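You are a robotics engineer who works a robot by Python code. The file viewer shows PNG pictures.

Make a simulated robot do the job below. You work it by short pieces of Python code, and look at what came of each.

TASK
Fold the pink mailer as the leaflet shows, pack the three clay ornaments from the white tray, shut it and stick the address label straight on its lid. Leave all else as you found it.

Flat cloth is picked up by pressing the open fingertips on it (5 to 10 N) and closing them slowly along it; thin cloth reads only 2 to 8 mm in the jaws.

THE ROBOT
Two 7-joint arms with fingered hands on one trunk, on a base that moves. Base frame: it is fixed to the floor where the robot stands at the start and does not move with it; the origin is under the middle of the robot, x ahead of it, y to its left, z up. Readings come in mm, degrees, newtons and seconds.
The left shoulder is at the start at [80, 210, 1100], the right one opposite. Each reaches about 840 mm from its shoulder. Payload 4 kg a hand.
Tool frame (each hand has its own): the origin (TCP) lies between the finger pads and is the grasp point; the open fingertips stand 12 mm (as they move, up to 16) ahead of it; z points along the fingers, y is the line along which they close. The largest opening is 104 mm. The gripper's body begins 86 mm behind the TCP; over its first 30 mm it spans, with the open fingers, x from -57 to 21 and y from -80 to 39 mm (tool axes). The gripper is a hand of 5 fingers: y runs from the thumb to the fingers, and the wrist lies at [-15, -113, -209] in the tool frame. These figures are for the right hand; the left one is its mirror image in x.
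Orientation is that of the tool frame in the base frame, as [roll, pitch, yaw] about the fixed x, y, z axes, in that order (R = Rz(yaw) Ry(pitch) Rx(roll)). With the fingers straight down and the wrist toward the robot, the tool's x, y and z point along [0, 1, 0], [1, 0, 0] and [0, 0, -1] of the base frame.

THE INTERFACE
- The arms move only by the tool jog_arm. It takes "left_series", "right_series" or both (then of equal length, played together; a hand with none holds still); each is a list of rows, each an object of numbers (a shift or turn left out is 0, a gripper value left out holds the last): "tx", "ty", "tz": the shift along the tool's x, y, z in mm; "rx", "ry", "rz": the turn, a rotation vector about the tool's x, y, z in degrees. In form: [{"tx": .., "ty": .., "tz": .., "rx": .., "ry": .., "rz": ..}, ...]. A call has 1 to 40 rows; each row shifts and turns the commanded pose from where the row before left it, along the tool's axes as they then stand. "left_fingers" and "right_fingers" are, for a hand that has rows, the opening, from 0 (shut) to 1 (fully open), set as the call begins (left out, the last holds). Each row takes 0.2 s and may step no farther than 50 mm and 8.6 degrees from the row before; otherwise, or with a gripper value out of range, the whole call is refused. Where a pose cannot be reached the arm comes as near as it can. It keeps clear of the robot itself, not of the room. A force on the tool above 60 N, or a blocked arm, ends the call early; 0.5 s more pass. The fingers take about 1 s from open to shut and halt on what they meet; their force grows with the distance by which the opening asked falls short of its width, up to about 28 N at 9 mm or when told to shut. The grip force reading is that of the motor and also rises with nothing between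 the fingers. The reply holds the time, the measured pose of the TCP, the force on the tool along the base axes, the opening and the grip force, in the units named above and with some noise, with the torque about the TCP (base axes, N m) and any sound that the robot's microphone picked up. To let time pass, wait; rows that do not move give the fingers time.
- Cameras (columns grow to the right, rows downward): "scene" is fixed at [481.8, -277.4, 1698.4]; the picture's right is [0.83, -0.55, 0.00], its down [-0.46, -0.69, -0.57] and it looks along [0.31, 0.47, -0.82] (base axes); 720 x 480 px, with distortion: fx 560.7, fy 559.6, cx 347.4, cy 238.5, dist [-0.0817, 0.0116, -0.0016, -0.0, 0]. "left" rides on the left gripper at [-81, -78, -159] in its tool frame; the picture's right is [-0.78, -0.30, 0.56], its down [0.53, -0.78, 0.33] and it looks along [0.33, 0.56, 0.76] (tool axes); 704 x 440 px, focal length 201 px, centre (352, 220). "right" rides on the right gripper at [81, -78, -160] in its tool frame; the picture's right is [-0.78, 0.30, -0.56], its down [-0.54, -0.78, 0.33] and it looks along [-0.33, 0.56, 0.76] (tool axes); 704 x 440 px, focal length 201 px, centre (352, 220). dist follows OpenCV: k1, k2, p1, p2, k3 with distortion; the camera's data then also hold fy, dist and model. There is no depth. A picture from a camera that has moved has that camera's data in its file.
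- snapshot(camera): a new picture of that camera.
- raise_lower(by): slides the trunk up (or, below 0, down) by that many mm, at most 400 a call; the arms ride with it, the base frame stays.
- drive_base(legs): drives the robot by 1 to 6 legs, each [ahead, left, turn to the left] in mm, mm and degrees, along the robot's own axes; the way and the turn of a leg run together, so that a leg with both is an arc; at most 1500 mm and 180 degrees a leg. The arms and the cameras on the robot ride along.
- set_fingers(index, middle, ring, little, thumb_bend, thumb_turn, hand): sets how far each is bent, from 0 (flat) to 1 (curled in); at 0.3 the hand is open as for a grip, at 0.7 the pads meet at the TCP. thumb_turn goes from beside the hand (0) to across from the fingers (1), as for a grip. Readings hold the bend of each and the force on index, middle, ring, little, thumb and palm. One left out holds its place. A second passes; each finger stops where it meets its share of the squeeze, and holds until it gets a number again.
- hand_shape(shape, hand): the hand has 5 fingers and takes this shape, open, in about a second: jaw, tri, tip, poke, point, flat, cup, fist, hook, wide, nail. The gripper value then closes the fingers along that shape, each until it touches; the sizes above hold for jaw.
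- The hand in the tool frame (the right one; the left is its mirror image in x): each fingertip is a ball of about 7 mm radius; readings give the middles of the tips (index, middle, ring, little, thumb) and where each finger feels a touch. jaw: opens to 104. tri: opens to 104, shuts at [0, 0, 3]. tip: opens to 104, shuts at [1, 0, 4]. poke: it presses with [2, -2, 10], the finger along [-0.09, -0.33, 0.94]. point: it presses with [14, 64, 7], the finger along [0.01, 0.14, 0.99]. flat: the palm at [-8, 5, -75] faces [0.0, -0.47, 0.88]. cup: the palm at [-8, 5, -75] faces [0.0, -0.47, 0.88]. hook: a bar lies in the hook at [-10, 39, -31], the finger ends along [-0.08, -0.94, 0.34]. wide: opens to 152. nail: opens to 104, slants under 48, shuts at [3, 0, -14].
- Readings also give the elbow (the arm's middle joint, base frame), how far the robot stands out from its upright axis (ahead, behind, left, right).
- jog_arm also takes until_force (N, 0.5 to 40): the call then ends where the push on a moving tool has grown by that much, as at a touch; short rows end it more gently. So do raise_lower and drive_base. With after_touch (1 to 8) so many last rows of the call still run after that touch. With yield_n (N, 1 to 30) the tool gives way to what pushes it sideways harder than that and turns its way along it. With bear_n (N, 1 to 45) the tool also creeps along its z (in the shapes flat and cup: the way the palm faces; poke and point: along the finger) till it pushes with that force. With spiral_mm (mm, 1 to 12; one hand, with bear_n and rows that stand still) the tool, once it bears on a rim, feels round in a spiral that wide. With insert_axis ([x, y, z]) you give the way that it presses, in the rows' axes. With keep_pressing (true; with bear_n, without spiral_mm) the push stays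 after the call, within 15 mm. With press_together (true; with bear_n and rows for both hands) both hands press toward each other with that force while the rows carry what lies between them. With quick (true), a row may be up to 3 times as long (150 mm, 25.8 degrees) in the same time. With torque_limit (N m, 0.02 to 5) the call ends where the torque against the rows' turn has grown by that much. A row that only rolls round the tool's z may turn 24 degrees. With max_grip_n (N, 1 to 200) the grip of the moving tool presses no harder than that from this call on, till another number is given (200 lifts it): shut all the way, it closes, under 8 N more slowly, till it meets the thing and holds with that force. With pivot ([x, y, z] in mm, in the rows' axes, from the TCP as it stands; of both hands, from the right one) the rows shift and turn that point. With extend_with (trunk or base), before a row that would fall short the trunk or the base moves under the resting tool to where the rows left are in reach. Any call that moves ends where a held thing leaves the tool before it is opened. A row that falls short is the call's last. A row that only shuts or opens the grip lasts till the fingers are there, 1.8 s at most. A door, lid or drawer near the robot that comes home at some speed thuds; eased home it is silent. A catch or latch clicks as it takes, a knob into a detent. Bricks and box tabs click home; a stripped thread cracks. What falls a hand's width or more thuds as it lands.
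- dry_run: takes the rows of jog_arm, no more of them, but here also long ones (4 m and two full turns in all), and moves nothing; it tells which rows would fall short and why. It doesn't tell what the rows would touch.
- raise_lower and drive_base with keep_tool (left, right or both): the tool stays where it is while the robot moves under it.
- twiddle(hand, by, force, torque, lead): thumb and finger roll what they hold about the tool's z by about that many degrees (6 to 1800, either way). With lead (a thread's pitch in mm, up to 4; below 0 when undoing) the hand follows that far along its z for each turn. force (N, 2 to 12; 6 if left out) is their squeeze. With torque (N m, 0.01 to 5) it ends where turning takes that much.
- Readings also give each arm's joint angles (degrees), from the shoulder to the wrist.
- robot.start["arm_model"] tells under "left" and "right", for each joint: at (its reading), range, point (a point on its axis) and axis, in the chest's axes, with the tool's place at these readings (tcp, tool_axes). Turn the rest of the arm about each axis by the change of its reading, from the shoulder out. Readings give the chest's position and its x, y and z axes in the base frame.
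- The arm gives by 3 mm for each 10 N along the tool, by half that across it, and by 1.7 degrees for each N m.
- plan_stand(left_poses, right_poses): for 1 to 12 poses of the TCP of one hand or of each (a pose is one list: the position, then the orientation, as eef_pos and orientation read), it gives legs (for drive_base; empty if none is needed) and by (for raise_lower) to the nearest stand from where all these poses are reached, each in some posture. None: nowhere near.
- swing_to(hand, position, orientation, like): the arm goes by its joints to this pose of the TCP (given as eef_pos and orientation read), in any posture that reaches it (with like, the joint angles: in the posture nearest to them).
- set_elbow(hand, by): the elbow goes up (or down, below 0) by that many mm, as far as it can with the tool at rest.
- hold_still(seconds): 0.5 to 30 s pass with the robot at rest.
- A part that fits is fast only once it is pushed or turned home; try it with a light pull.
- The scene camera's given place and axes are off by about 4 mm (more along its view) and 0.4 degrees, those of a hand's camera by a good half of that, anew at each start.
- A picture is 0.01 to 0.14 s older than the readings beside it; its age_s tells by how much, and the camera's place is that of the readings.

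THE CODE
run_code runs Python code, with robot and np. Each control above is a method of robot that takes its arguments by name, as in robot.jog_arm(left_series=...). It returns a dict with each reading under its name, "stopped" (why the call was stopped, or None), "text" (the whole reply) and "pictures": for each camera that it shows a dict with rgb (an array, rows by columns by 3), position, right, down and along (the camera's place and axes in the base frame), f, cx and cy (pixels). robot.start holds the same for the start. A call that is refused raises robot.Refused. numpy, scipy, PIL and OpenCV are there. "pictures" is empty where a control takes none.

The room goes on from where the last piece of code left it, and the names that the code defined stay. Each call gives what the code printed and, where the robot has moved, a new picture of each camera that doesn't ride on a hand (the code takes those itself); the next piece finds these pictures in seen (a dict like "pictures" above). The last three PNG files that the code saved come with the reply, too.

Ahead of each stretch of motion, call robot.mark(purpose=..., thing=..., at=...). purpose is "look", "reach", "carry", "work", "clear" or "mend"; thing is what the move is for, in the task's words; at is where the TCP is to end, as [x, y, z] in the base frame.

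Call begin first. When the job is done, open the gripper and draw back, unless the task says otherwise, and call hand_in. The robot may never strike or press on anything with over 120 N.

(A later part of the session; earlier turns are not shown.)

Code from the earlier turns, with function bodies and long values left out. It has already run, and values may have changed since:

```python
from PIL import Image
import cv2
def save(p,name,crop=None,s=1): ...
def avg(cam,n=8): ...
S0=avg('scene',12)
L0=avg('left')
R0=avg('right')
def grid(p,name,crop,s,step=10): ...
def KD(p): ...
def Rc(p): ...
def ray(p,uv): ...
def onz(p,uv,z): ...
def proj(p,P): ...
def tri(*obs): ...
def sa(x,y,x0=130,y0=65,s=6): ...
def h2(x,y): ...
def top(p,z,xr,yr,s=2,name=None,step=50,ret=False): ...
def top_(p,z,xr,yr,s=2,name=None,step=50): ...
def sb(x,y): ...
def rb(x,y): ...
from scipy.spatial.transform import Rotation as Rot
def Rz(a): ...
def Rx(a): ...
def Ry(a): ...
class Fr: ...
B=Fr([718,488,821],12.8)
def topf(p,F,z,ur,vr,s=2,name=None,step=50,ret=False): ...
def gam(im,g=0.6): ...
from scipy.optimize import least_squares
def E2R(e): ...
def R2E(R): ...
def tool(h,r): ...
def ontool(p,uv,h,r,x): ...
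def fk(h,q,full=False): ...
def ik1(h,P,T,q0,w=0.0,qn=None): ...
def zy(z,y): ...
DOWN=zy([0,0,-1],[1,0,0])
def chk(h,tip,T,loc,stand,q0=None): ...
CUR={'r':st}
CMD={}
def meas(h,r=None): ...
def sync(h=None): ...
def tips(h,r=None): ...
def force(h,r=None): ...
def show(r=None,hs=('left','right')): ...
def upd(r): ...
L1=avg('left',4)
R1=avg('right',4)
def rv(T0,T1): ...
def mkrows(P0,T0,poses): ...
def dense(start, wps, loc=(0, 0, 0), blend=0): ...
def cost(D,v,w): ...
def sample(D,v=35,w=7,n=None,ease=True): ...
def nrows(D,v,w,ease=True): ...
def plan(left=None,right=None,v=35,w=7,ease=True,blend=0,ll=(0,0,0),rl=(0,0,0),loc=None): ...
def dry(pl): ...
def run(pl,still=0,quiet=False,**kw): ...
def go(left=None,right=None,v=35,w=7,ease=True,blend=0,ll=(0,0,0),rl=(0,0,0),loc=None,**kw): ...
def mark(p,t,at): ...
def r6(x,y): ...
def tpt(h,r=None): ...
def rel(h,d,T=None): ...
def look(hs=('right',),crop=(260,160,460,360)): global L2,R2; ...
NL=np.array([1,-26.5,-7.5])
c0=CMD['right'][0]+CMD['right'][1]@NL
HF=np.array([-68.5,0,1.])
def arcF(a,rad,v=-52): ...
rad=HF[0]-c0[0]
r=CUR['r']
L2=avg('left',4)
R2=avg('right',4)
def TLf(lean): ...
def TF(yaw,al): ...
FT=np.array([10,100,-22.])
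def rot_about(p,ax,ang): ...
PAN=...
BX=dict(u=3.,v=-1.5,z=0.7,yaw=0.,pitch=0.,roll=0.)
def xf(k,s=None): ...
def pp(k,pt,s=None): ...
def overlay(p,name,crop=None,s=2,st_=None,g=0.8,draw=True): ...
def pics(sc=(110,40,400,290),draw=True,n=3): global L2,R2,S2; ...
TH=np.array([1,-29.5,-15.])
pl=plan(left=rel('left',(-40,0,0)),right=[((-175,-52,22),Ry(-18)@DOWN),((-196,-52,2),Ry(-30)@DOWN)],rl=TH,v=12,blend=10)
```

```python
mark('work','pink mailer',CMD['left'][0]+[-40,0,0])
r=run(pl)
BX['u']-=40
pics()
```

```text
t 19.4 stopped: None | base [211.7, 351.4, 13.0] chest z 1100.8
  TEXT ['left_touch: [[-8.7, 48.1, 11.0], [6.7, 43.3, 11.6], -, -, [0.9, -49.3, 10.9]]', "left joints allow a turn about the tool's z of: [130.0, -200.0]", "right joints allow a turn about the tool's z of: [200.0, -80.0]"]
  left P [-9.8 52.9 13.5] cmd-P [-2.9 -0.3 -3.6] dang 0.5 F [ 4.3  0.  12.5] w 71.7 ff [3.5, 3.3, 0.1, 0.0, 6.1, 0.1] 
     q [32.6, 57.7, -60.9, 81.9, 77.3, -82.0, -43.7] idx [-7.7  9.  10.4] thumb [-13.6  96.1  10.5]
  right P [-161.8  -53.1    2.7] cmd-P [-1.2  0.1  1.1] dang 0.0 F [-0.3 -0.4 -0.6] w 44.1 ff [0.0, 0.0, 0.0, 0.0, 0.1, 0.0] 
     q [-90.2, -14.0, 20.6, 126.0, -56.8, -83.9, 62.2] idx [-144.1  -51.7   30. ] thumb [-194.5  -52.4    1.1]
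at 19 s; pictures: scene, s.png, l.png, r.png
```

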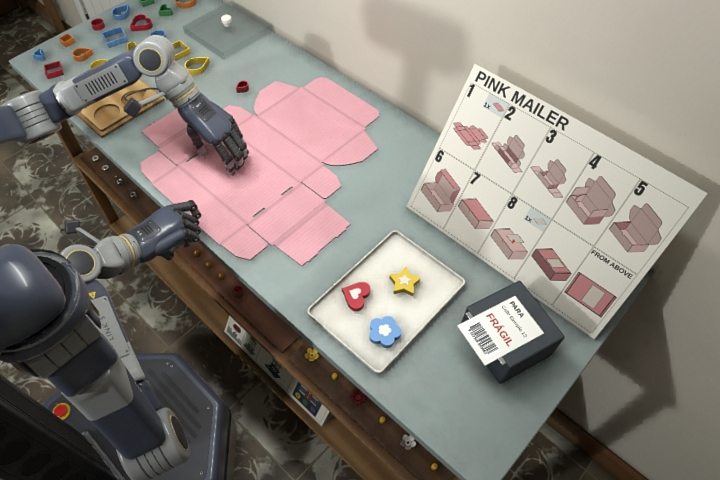

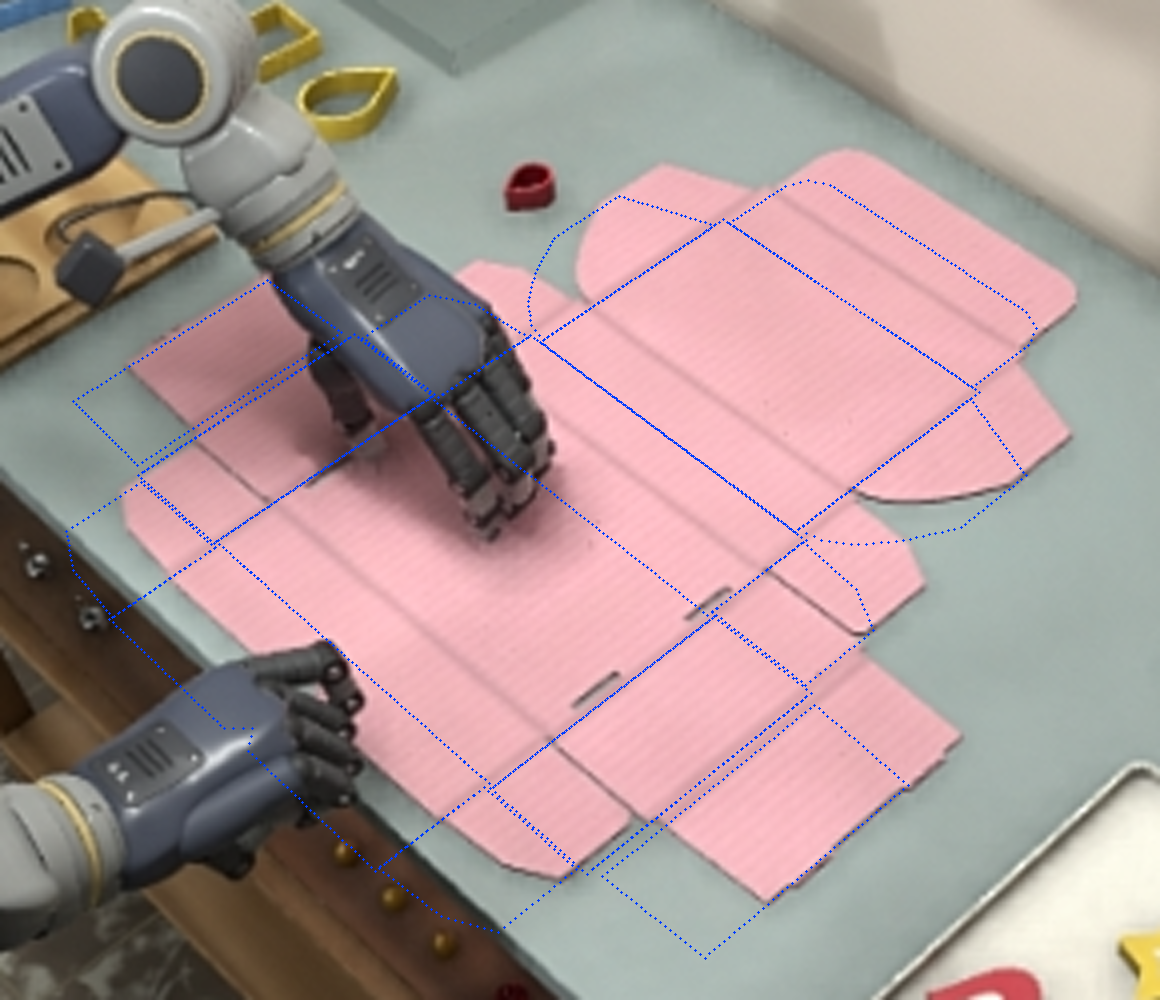

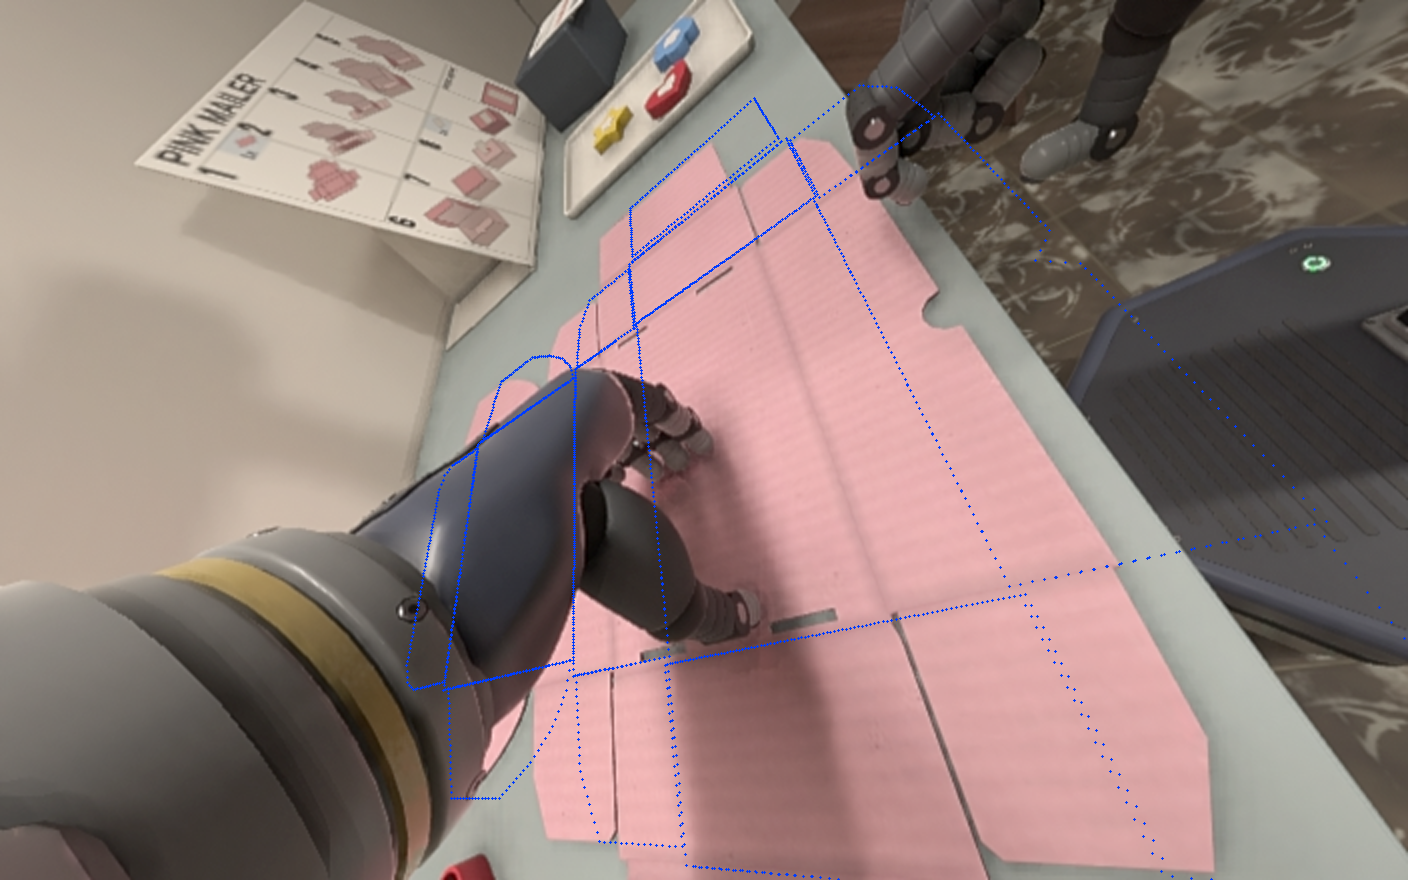

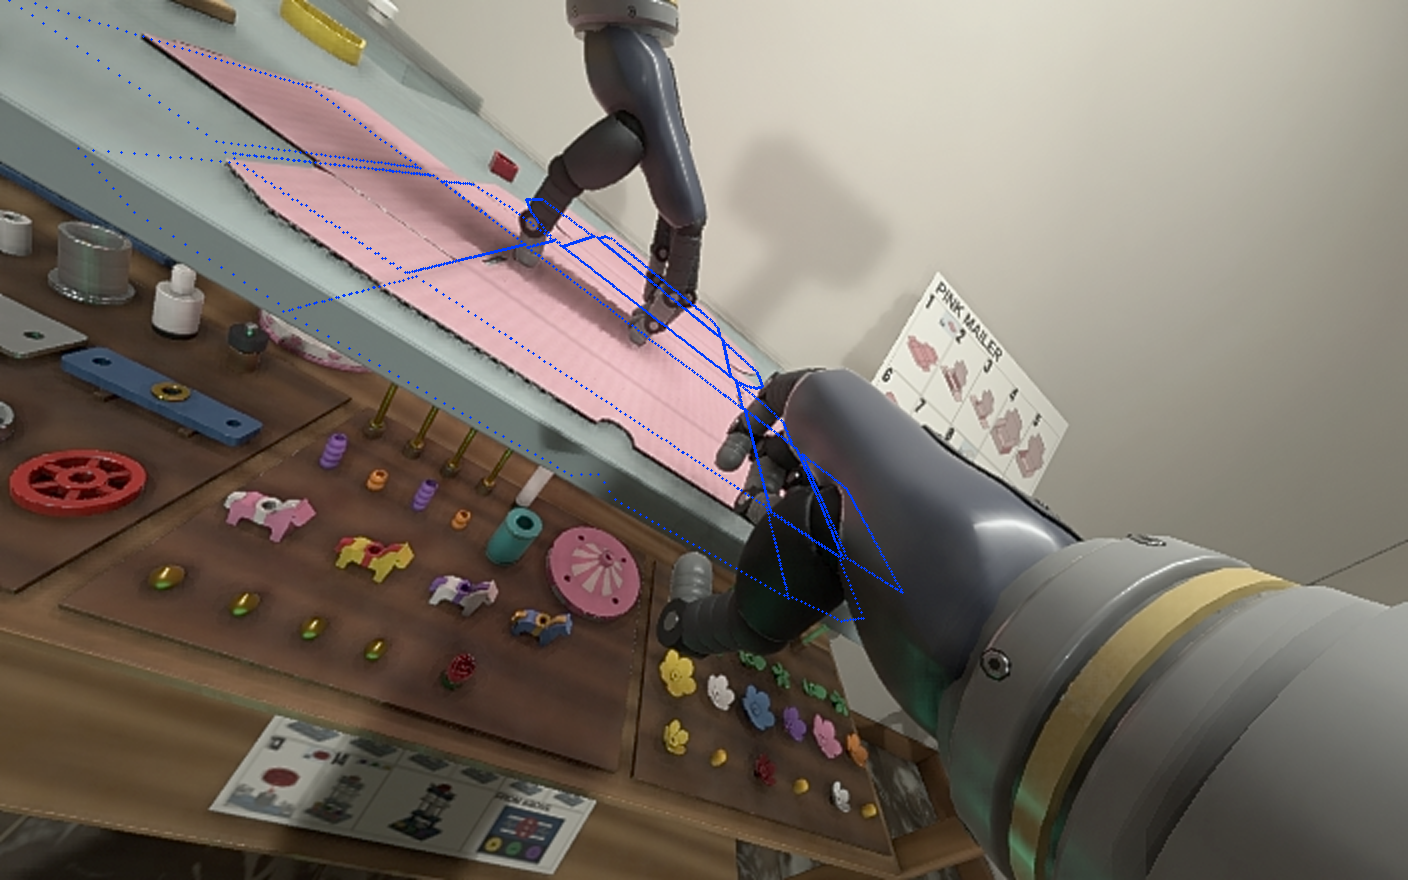

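```python
BX['u']=3.
mark('mend','floor of the pink mailer',(18,35,0))
sync('left')
r=go(left=[((-5,50,26),None),((20,35,26),TLf(3))],v=15,blend=8,quiet=True)
r=upd(robot.hand_shape(shape='wide',hand='left'))
print(r['left_fingertips'],r['left_bend'],r['left_width'])
print(tips('left'))
R2=avg('right',3); save(gam(R2['rgb']),'a.png',(220,20,420,200),6)
```

```text
[[-6.0, 81.6, -13.9], [11.4, 80.1, -9.7], [28.0, 78.0, -12.1], [43.9, 72.7, -32.3], [1.4, -82.8, -14.0]] [0.15, 0.18, 0.17, 0.06, 0.0, 1.0] 148.1
[[ 15.4 -45.8  32.1]
 [ 32.9 -43.2  28.7]
 [ 49.2 -40.   31.8]
 [ 63.8 -33.7  52.6]
 [ 11.9 118.7  32.5]]
at 22 s; pictures: scene, a.png
```

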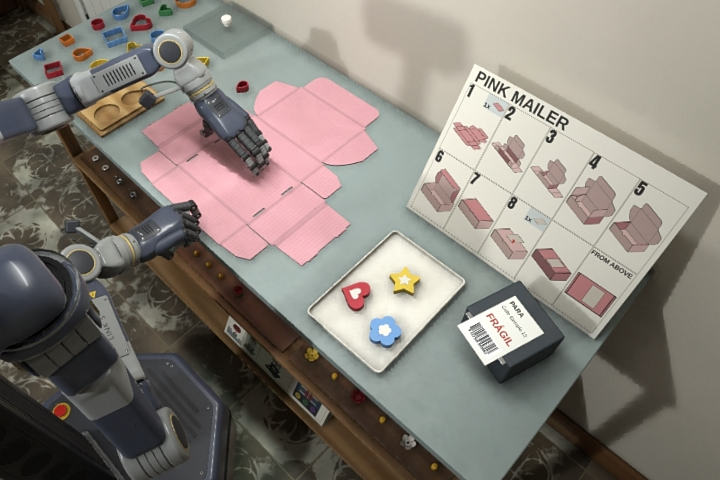

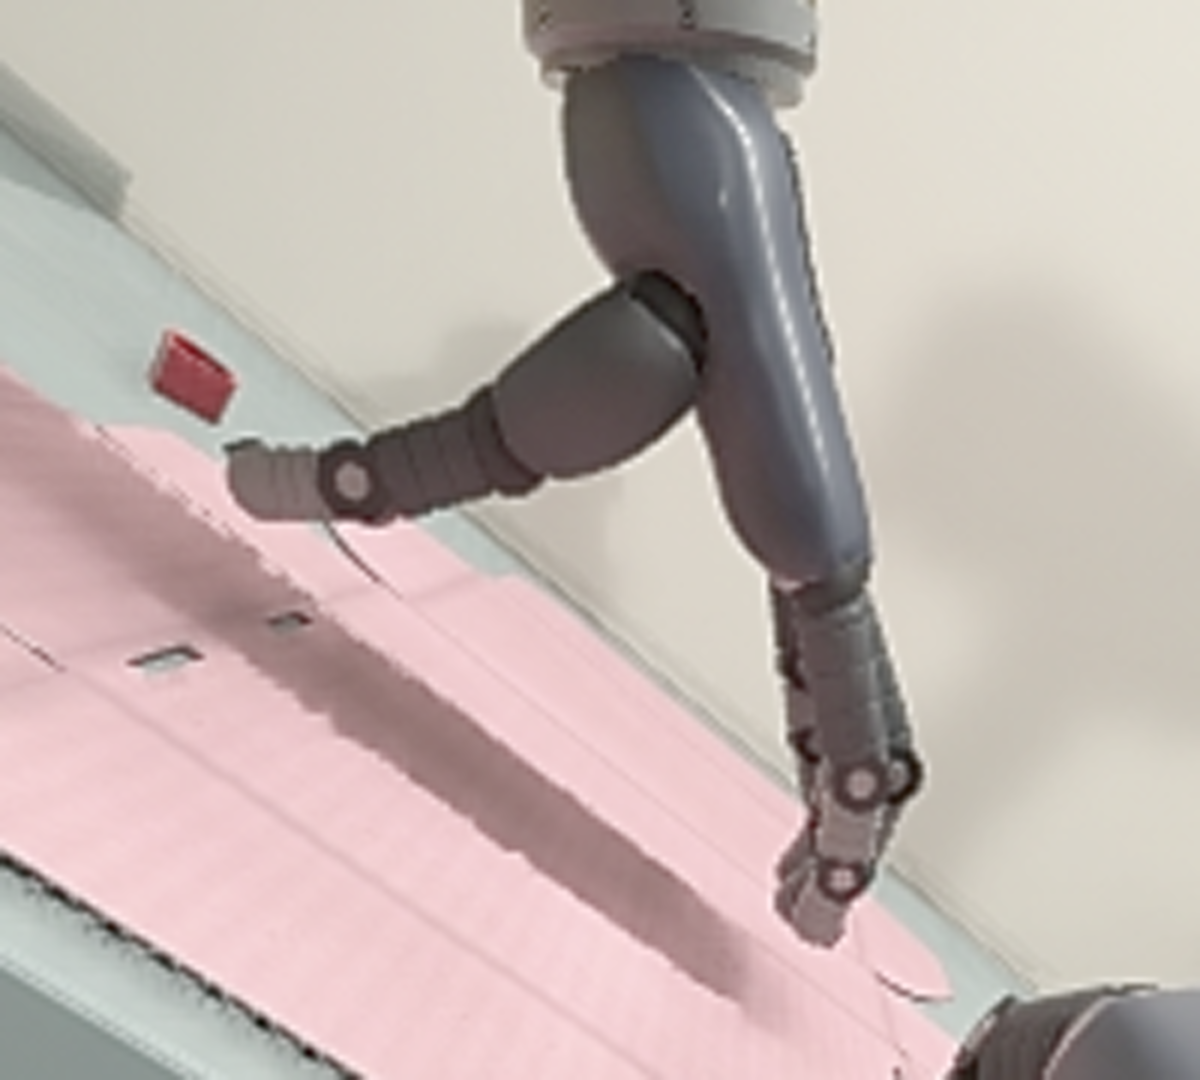

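```python
mark('work','floor of the pink mailer',(-20,38,0))
r=go(left=[((20,38,12),TLf(3))],v=10,left_fingers=0.9,still=2,quiet=True)
print(r['left_fingertips'],tips('left')[:,2])
r=go(left=[((20,38,-10),None)],v=4,ease=False,until_force=3,quiet=True)
r=run({'left':[CMD['left']]*4},bear_n=8,keep_pressing=True)
print(r['left_fingertips'])
CMD['left']=(CMD['left'][0]+[0,0,-2.4],CMD['left'][1])
r=go(left=rel('left',(-42,0,0)),v=10)
BX['u']-=40
pics()
```

```text
[[-6.1, 73.6, -6.9], [11.0, 75.2, -5.8], [27.5, 75.8, -9.9], [42.9, 69.9, -28.9], [0.4, -73.8, -7.7]] [11.3 11.  15.7 35.4 12.4]
t 25.2 stopped: None | base [211.6, 351.4, 13.0] chest z 1098.6
  TEXT ['left_still pressing with: 8', 'left_touch: [[-8.4, 75.0, -1.2], [6.5, 78.6, 0.1], -, -, [0.0, -72.5, -0.8]]', "left joints allow a turn about the tool's z of: [110.0, -220.0]"]
  left P [17.3 37.7  1.7] cmd-P [-0.1  0.5  1.3] dang 0.3 F [-0.5  0.7  8.6] w 136.5 ff [2.5, 1.6, 0.1, 0.0, 4.4, 0.1] 
     q [26.6, 60.5, -60.4, 72.1, 79.8, -80.5, -53.7] idx [ 15.3 -34.7   9.4] thumb [ 12.3 111.4   7.5]
[[-6.3, 72.1, -8.0], [11.3, 75.7, -7.4], [27.5, 75.8, -9.9], [43.2, 71.1, -29.6], [0.1, -73.9, -5.8]]
t 26.9 stopped: None | base [211.7, 351.4, 13.0] chest z 1100.1
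  TEXT ['left_touch: [[-6.5, 73.5, -1.3], [9.3, 81.0, -0.2], -, -, [1.7, -75.3, -1.4]]', "left joints allow a turn about the tool's z of: [130.0, -120.0]"]
  left P [-22.3  38.2  -0.1] cmd-P [-2.4 -0.5 -0.6] dang 0.3 F [2.9 1.2 7.4] w 136.3 ff [0.7, 3.4, 0.0, 0.0, 2.4, 0.0] 
     q [31.9, 55.8, -62.2, 83.8, 76.8, -81.8, -48.3] idx [-23.7 -36.1   6.8] thumb [-25.9 114.2   7.6]
at 27 s; pictures: scene, s.png, l.png, r.png
```

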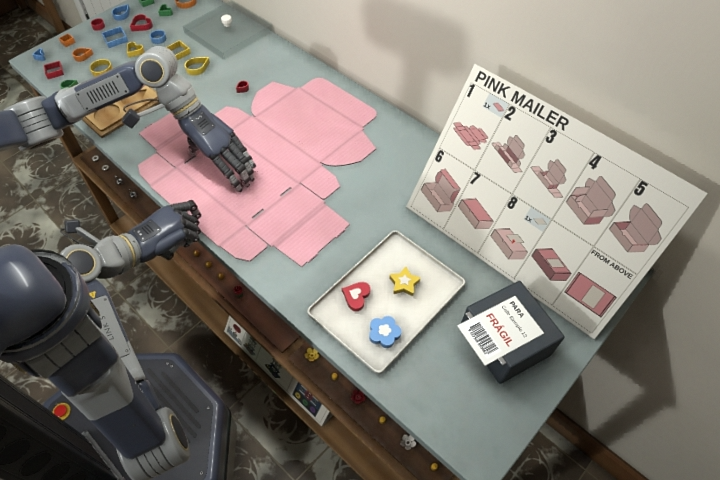

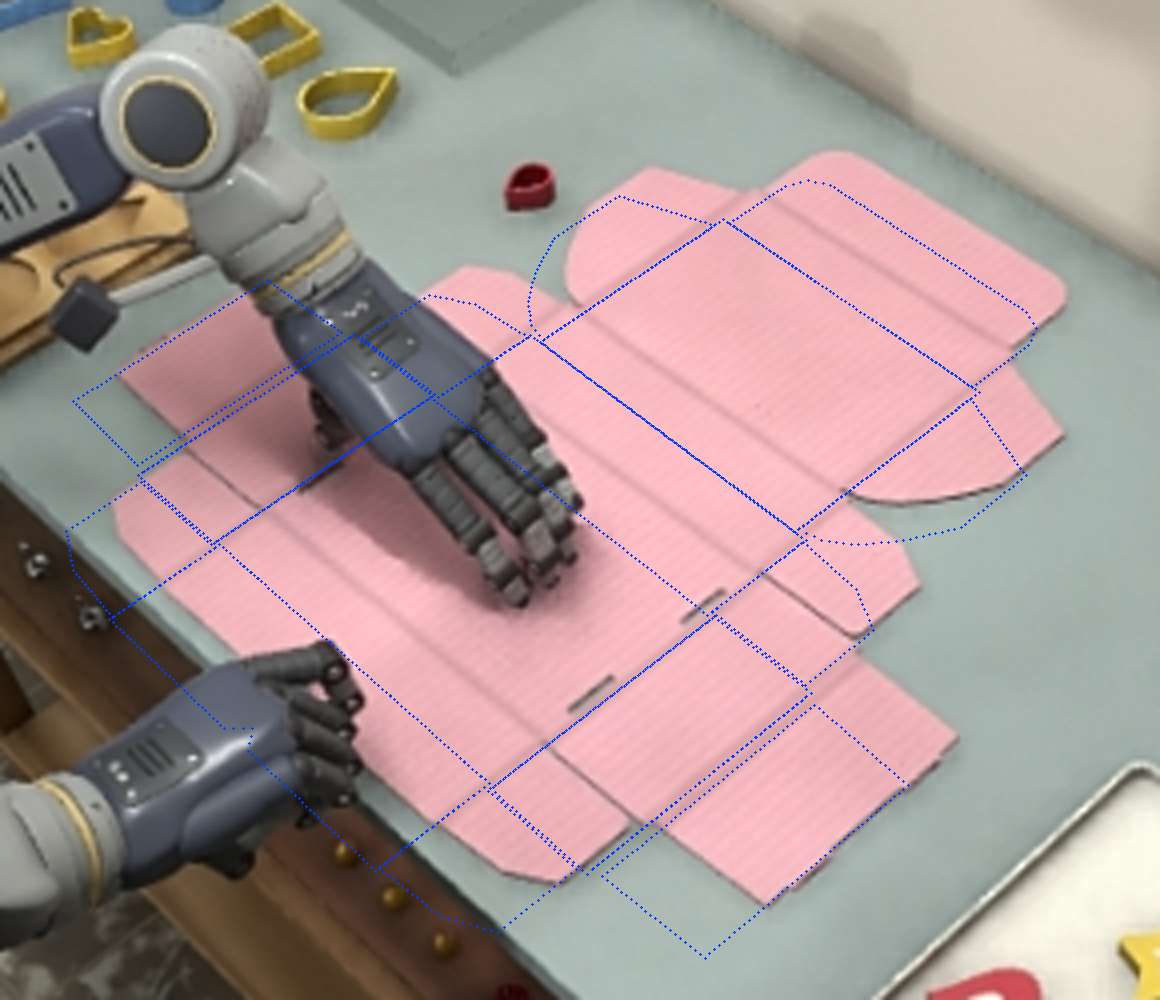

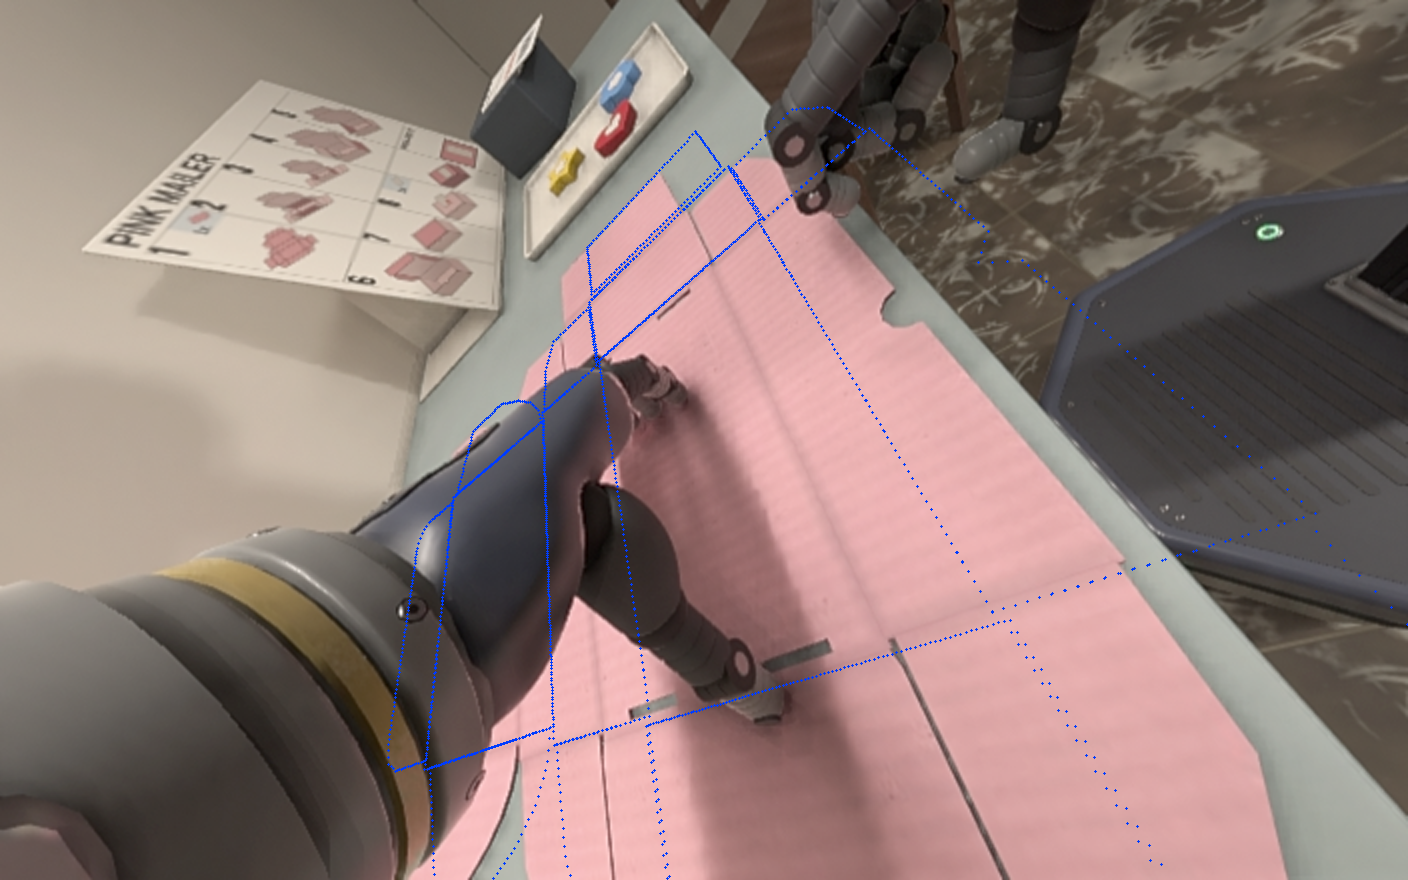

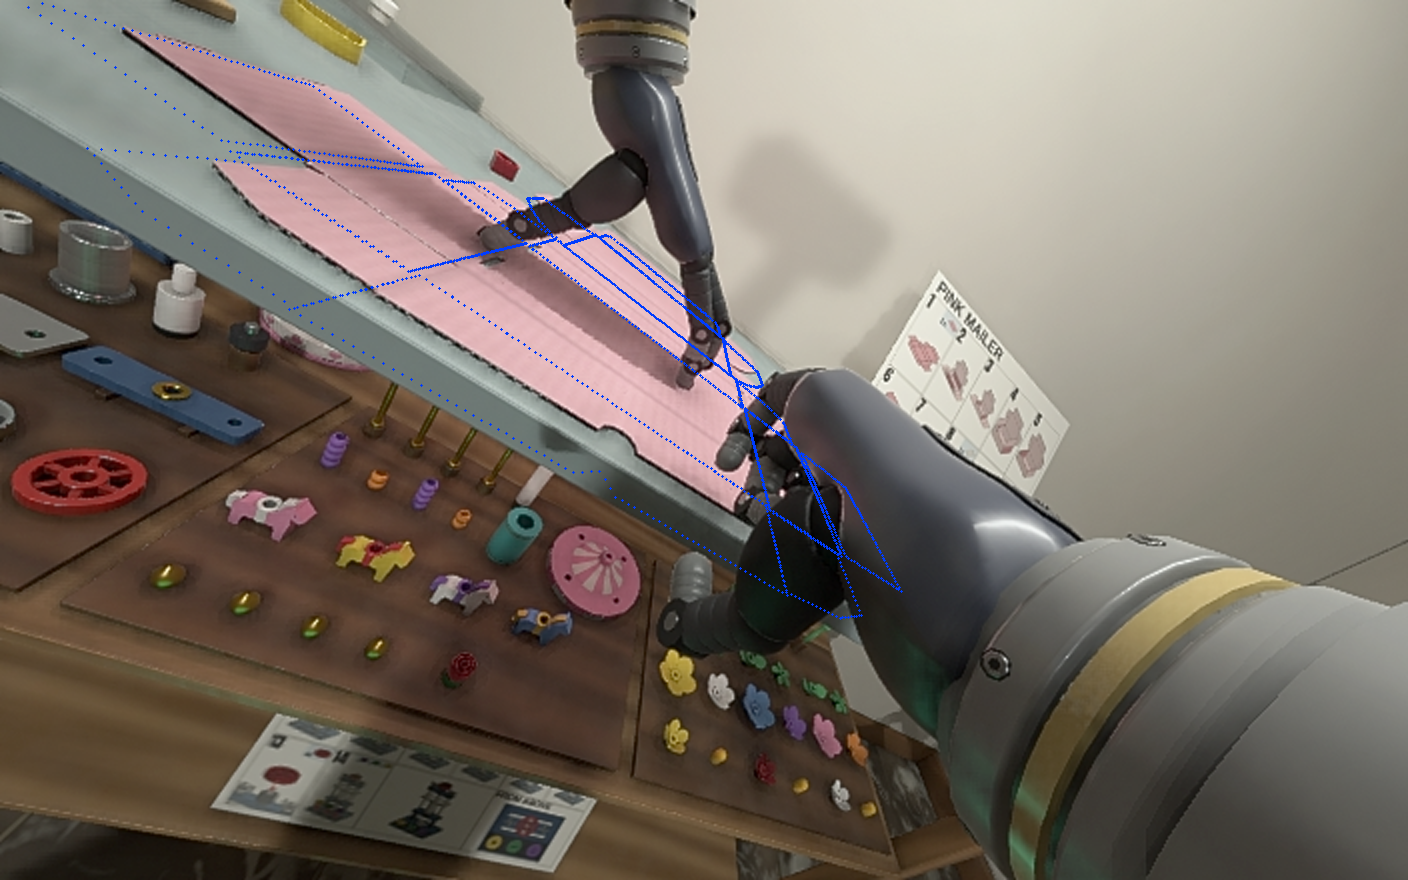

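```python
LC=np.array([-3,0,-7.])
p0=CMD['left'][0]+CMD['left'][1]@LC; print(p0)
mark('work','pink mailer',(-58,38,0))
r=go(left=[(p0+[-2,0,-1.0],TLf(17))],ll=LC,w=5)
r=go(left=rel('left',(-32,0,0)),v=6)
BX['u']=-37
pics()
```

```text
[-28.   37.5   6.2]
t 28.2 stopped: None | base [211.6, 351.4, 13.0] chest z 1099.7
  TEXT ['left_touch: [[-8.0, 77.5, -3.0], -, -, -, [0.9, -74.4, -3.6]]', "left joints allow a turn about the tool's z of: [160.0, -140.0]"]
  left P [-23.5  38.9   1. ] cmd-P [-1.7 -1.2 -1.7] dang 0.2 F [1.5 1.3 7.3] w 135.8 ff [2.9, 0.1, 0.1, 0.0, 4.5, 0.0] 
     q [38.9, 50.4, -67.1, 96.5, 66.1, -73.8, -49.8] idx [-25.  -36.2   8.7] thumb [-27.5 114.5   8. ]
t 29.8 stopped: None | base [211.7, 351.4, 13.0] chest z 1099.7
  TEXT ['left_touch: [[-7.1, 77.5, -3.2], -, -, -, [1.9, -75.2, -1.7]]', "left joints allow a turn about the tool's z of: [170.0, -140.0]"]
  left P [-54.   38.8  -0.8] cmd-P [-3.1 -1.1  0.1] dang 0.4 F [2.3 0.6 5.4] w 136.5 ff [1.1, 0.0, 0.0, 0.0, 4.1, 0.0] 
     q [42.9, 47.0, -69.4, 103.7, 63.4, -75.8, -47.3] idx [-55.7 -36.2   6.6] thumb [-57.6 113.5   7.3]
at 30 s; pictures: scene, s.png, l.png, r.png
```

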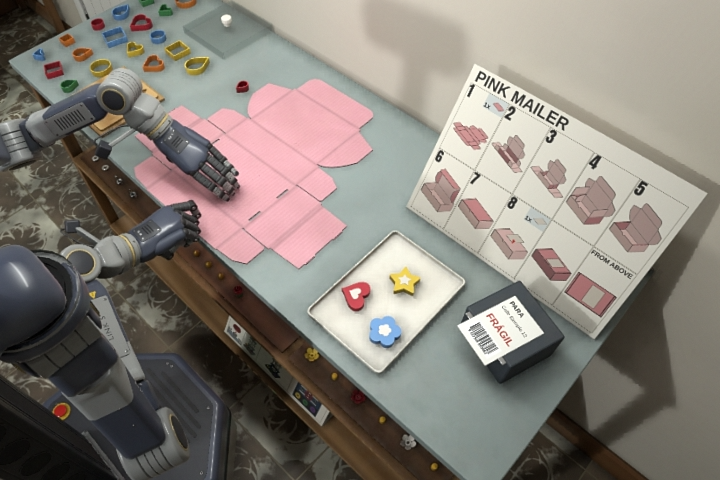

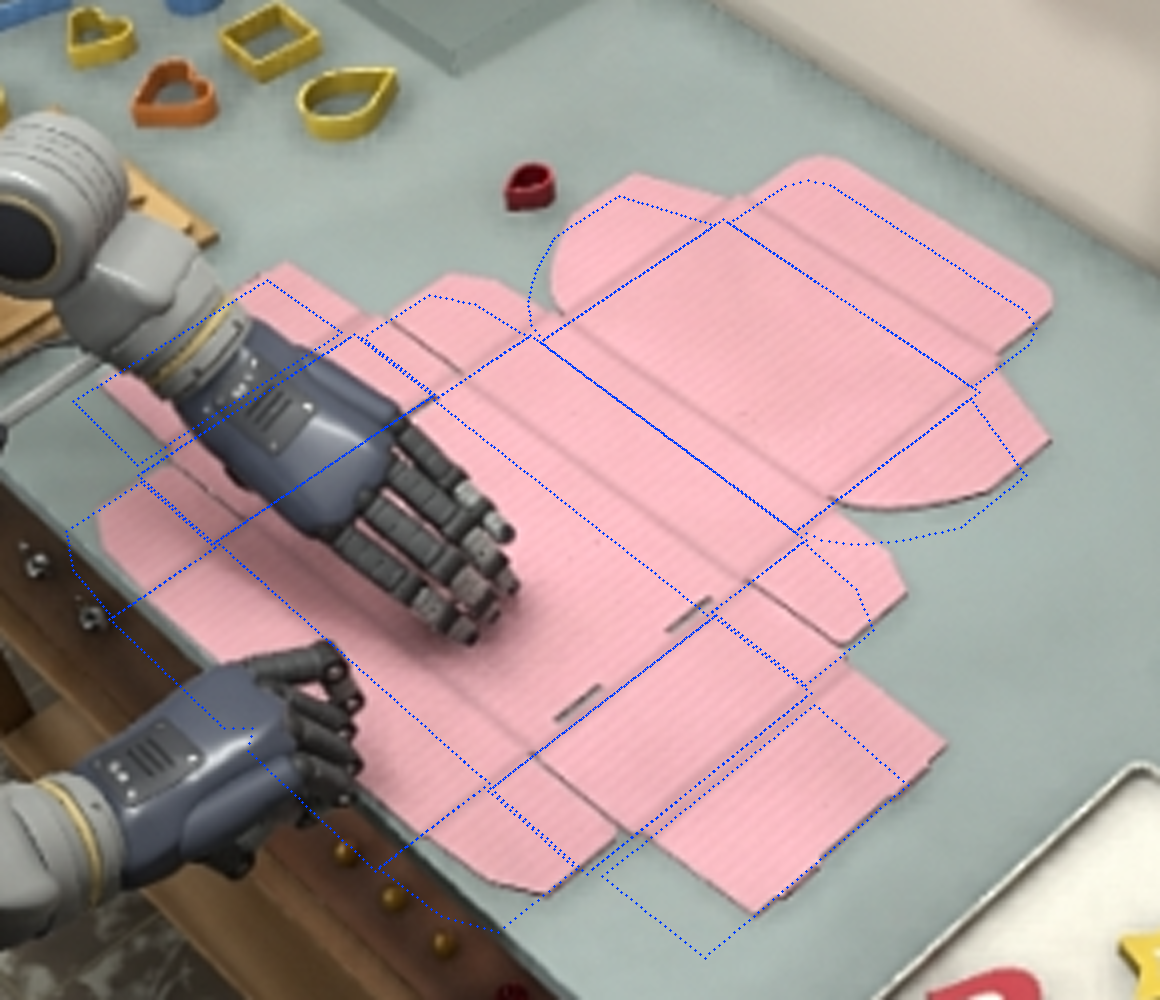

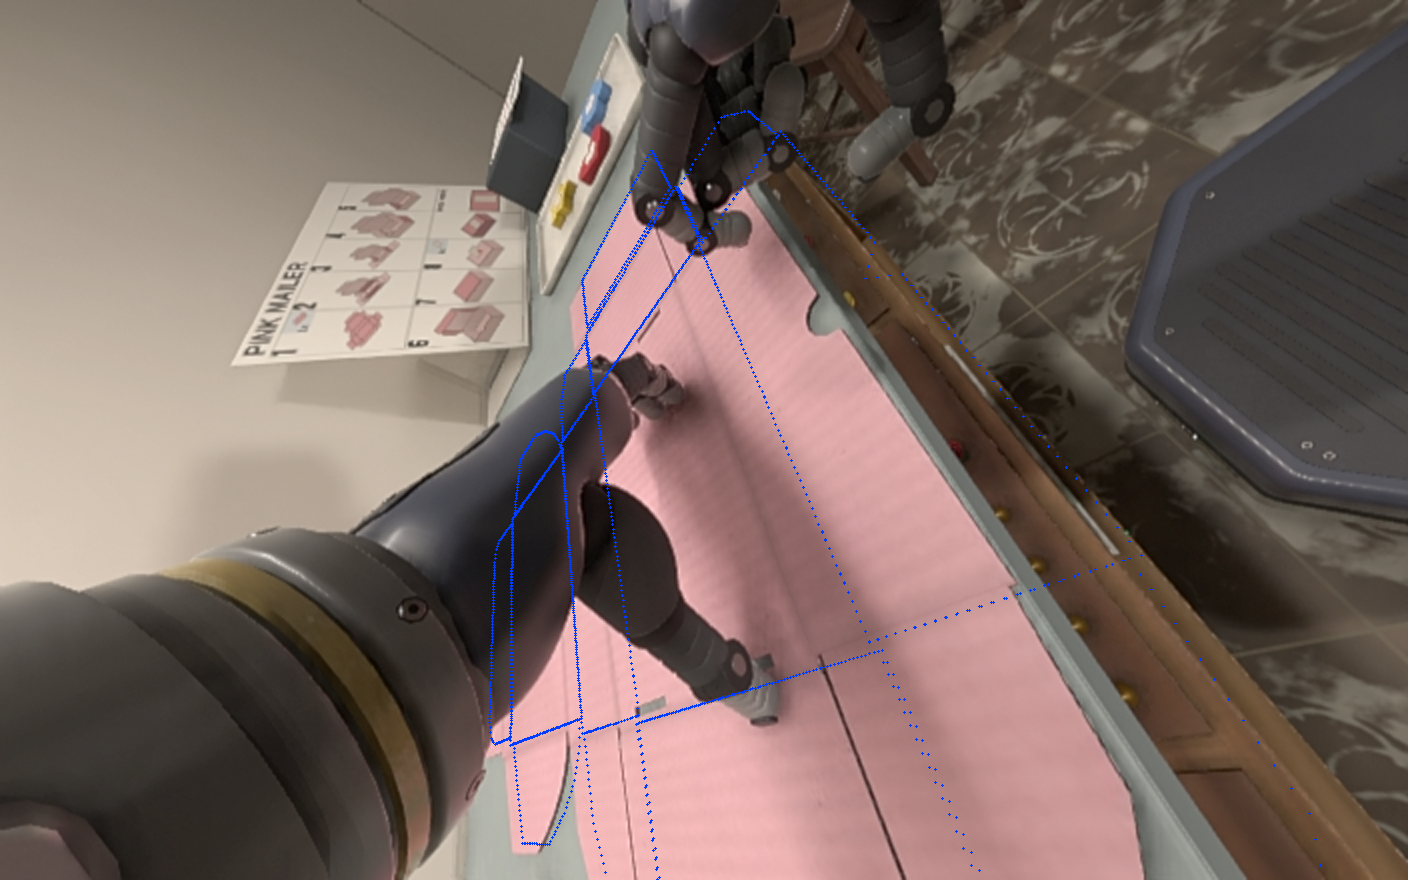

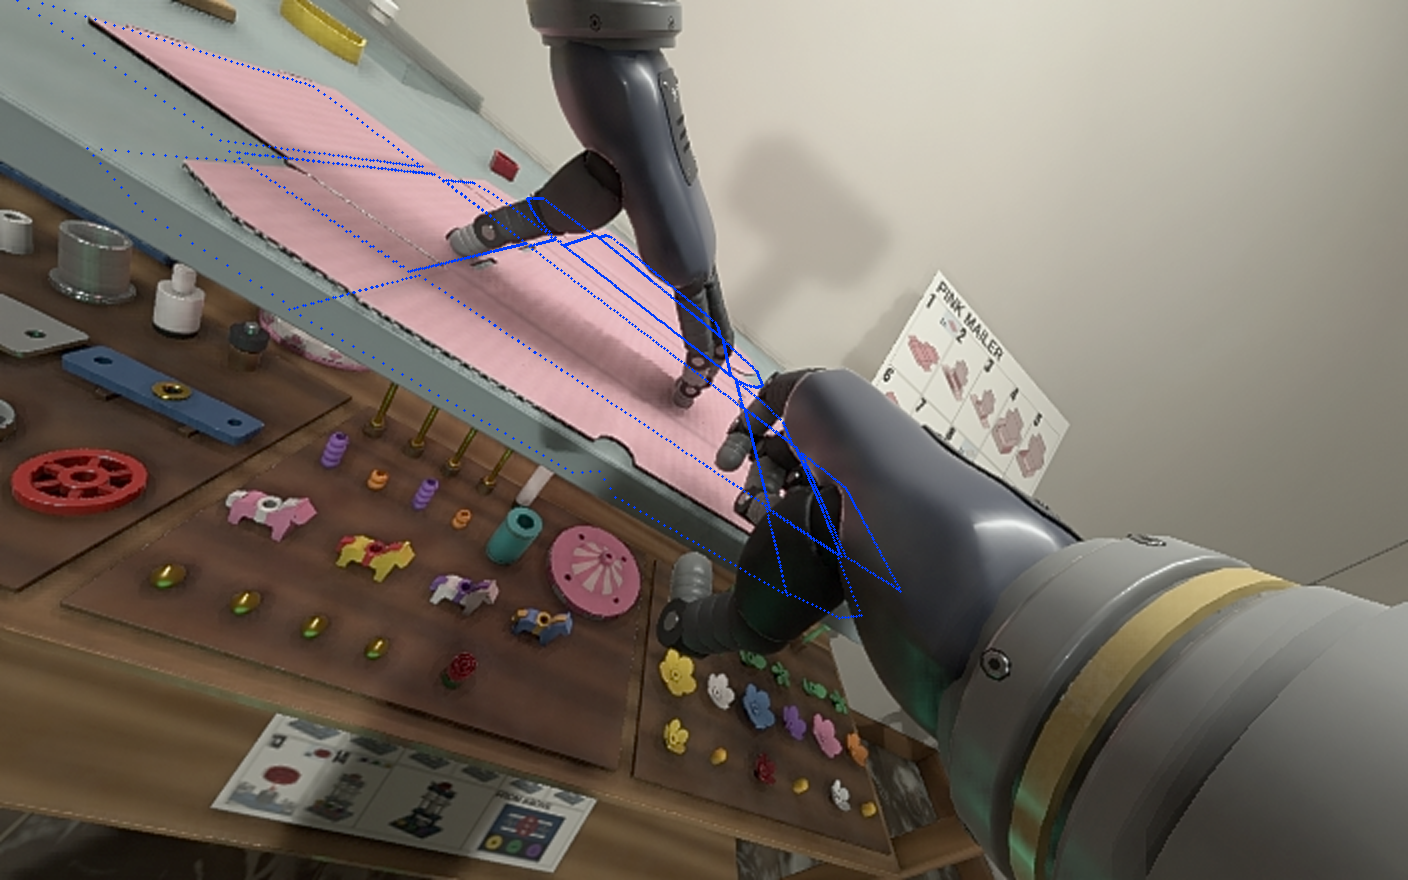

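```python
from scipy.ndimage import map_coordinates
def pinkness(p):
    a=p['rgb'].astype(float); return (a[...,0]-a[...,1])
# free outline segments of the flat blank: (panel, a, b), inside is to be found by pinkness
def segs():
    S=[]
    def add(k,pts):
        for a,b in zip(pts[:-1],pts[1:]): S.append((k,np.array(a,float),np.array(b,float)))
    P=PAN
    add('F',P['F'][3][1:3]); add('F',P['F'][3][4:6]); add('tuck',P['tuck'][3][0:2]); add('tuck',P['tuck'][3][3:5]); add('tuck',P['tuck'][3][6:8])
    for sd in 'LR':
        add('eF'+sd,P['eF'+sd][3][1:]); add('eK'+sd,P['eK'+sd][3][1:]); add('w'+sd,P['w'+sd][3][3:]); add('i'+sd,P['i'+sd][3])
    return S
def edgeobs(p,s,rng=5,SG=None,dz=0.8):
    pk=pinkness(p); H,W=pk.shape; out=[]
    for k,a,b in (SG or segs()):
        L=np.linalg.norm(b-a); n=max(1,int(L/9)); cen=np.mean(PAN[k][3],0)
        t=(b-a)/L; nn=np.array([t[1],-t[0]]); nn*=np.sign(nn@(a-cen))
        for f in (np.arange(n)+.5)/n*0.8+0.1:
            x=a+(b-a)*f
            if k[0]=='i' and abs(t[0])>.9 and 20<abs(x[0])<56: continue
            X=np.array([np.r_[x,dz],np.r_[x+t,dz],np.r_[x+nn,dz]]); uv=proj(p,B.w(pp(k,X,s)))
            d=uv[1]-uv[0]; d/=np.linalg.norm(d)+1e-9; m=np.array([d[1],-d[0]]); m*=np.sign(m@(uv[2]-uv[0]))
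            if not(rng+3<uv[0,0]<W-rng-3 and rng+3<uv[0,1]<H-rng-3): continue
            ts=np.arange(-rng-2,rng+2.01,.25); q=uv[0]+ts[:,None]*m; val=map_coordinates(pk,[q[:,1],q[:,0]],order=1)
            hi=np.median(val[:6]); lo=np.median(val[-6:])
            if hi<35 or lo>5: continue
            mid=hi*0.45; c=np.where((val[:-1]>=mid)&(val[1:]<mid))[0]
            if len(c)!=1: continue
            c=c[0]; te=ts[c]+.25*(val[c]-mid)/(val[c]-val[c+1])
            out.append((k,np.r_[x,dz],uv[0]+te*m,m))
    return out
def corr(p,c):
    R=Rc(p); q=dict(p); q['position']=np.array(p['position'],float)+R.T@c[:3]
    R2_=cv2.Rodrigues(np.radians(np.array(c[3:],float)))[0]@R; q['right'],q['down'],q['along']=R2_; return q
s0=dict(BX); s0.update(u=3.,v=-1.5,yaw=0.)
views=[('scene',S0),('left',L0),('right',R0),('left',L1),('right',R1)]
CAL={k:np.zeros(6) for k in ('scene','left','right')}; x=np.zeros(23); 
def unpack(x):
    s=dict(s0); s.update(u=3+x[18],v=-1.5+x[19],yaw=x[20]); return {'scene':x[:6],'left':x[6:12],'right':x[12:18]},s
for it in range(3):
    C,s=unpack(x); obs=[edgeobs(corr(p,C[n]),s,4) for n,p in views]
    def res(x):
        C,s=unpack(x); o=[]
        for (n,p),ob in zip(views,obs):
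            X=np.array([q[1] for q in ob])*[1+x[21]/100,1+x[22]/100,1]
            uv=proj(corr(p,C[n]),B.w(pp('floor',X,s)))
            o.append(((uv-np.array([q[2] for q in ob]))*np.array([q[3] for q in ob])).sum(1)/0.8)
        sg=np.r_[3,3,5,.3,.3,.3,1.5,1.5,2,.2,.2,.2,1.5,1.5,2,.2,.2,.2]
        return np.r_[np.concatenate(o),x[:18]/sg]
    f=least_squares(res,x,loss='soft_l1'); x=f.x
np.set_printoptions(precision=2); print([len(o) for o in obs],np.std(f.fun),x); np.set_printoptions(precision=1)
C,s=unpack(x)
overlay(corr(S0,C['scene']),'a.png',(130,65,390,285),5,s,1); overlay(corr(R1,C['right']),'b.png',None,2,s); overlay(corr(L1,C['left']),'c.png',None,2,s)
```

```text
[164, 85, 53, 100, 155] 0.29983764159891974 [-1.52  1.9  -1.7  -0.12 -0.24  0.06 -2.56 -0.23 -1.73 -0.05 -0.38  0.19  0.78 -0.29 -1.78  0.11 -0.09  0.09 -0.27 -0.18  0.03  0.33  0.27]
at 30 s; pictures: a.png, b.png, c.png
```

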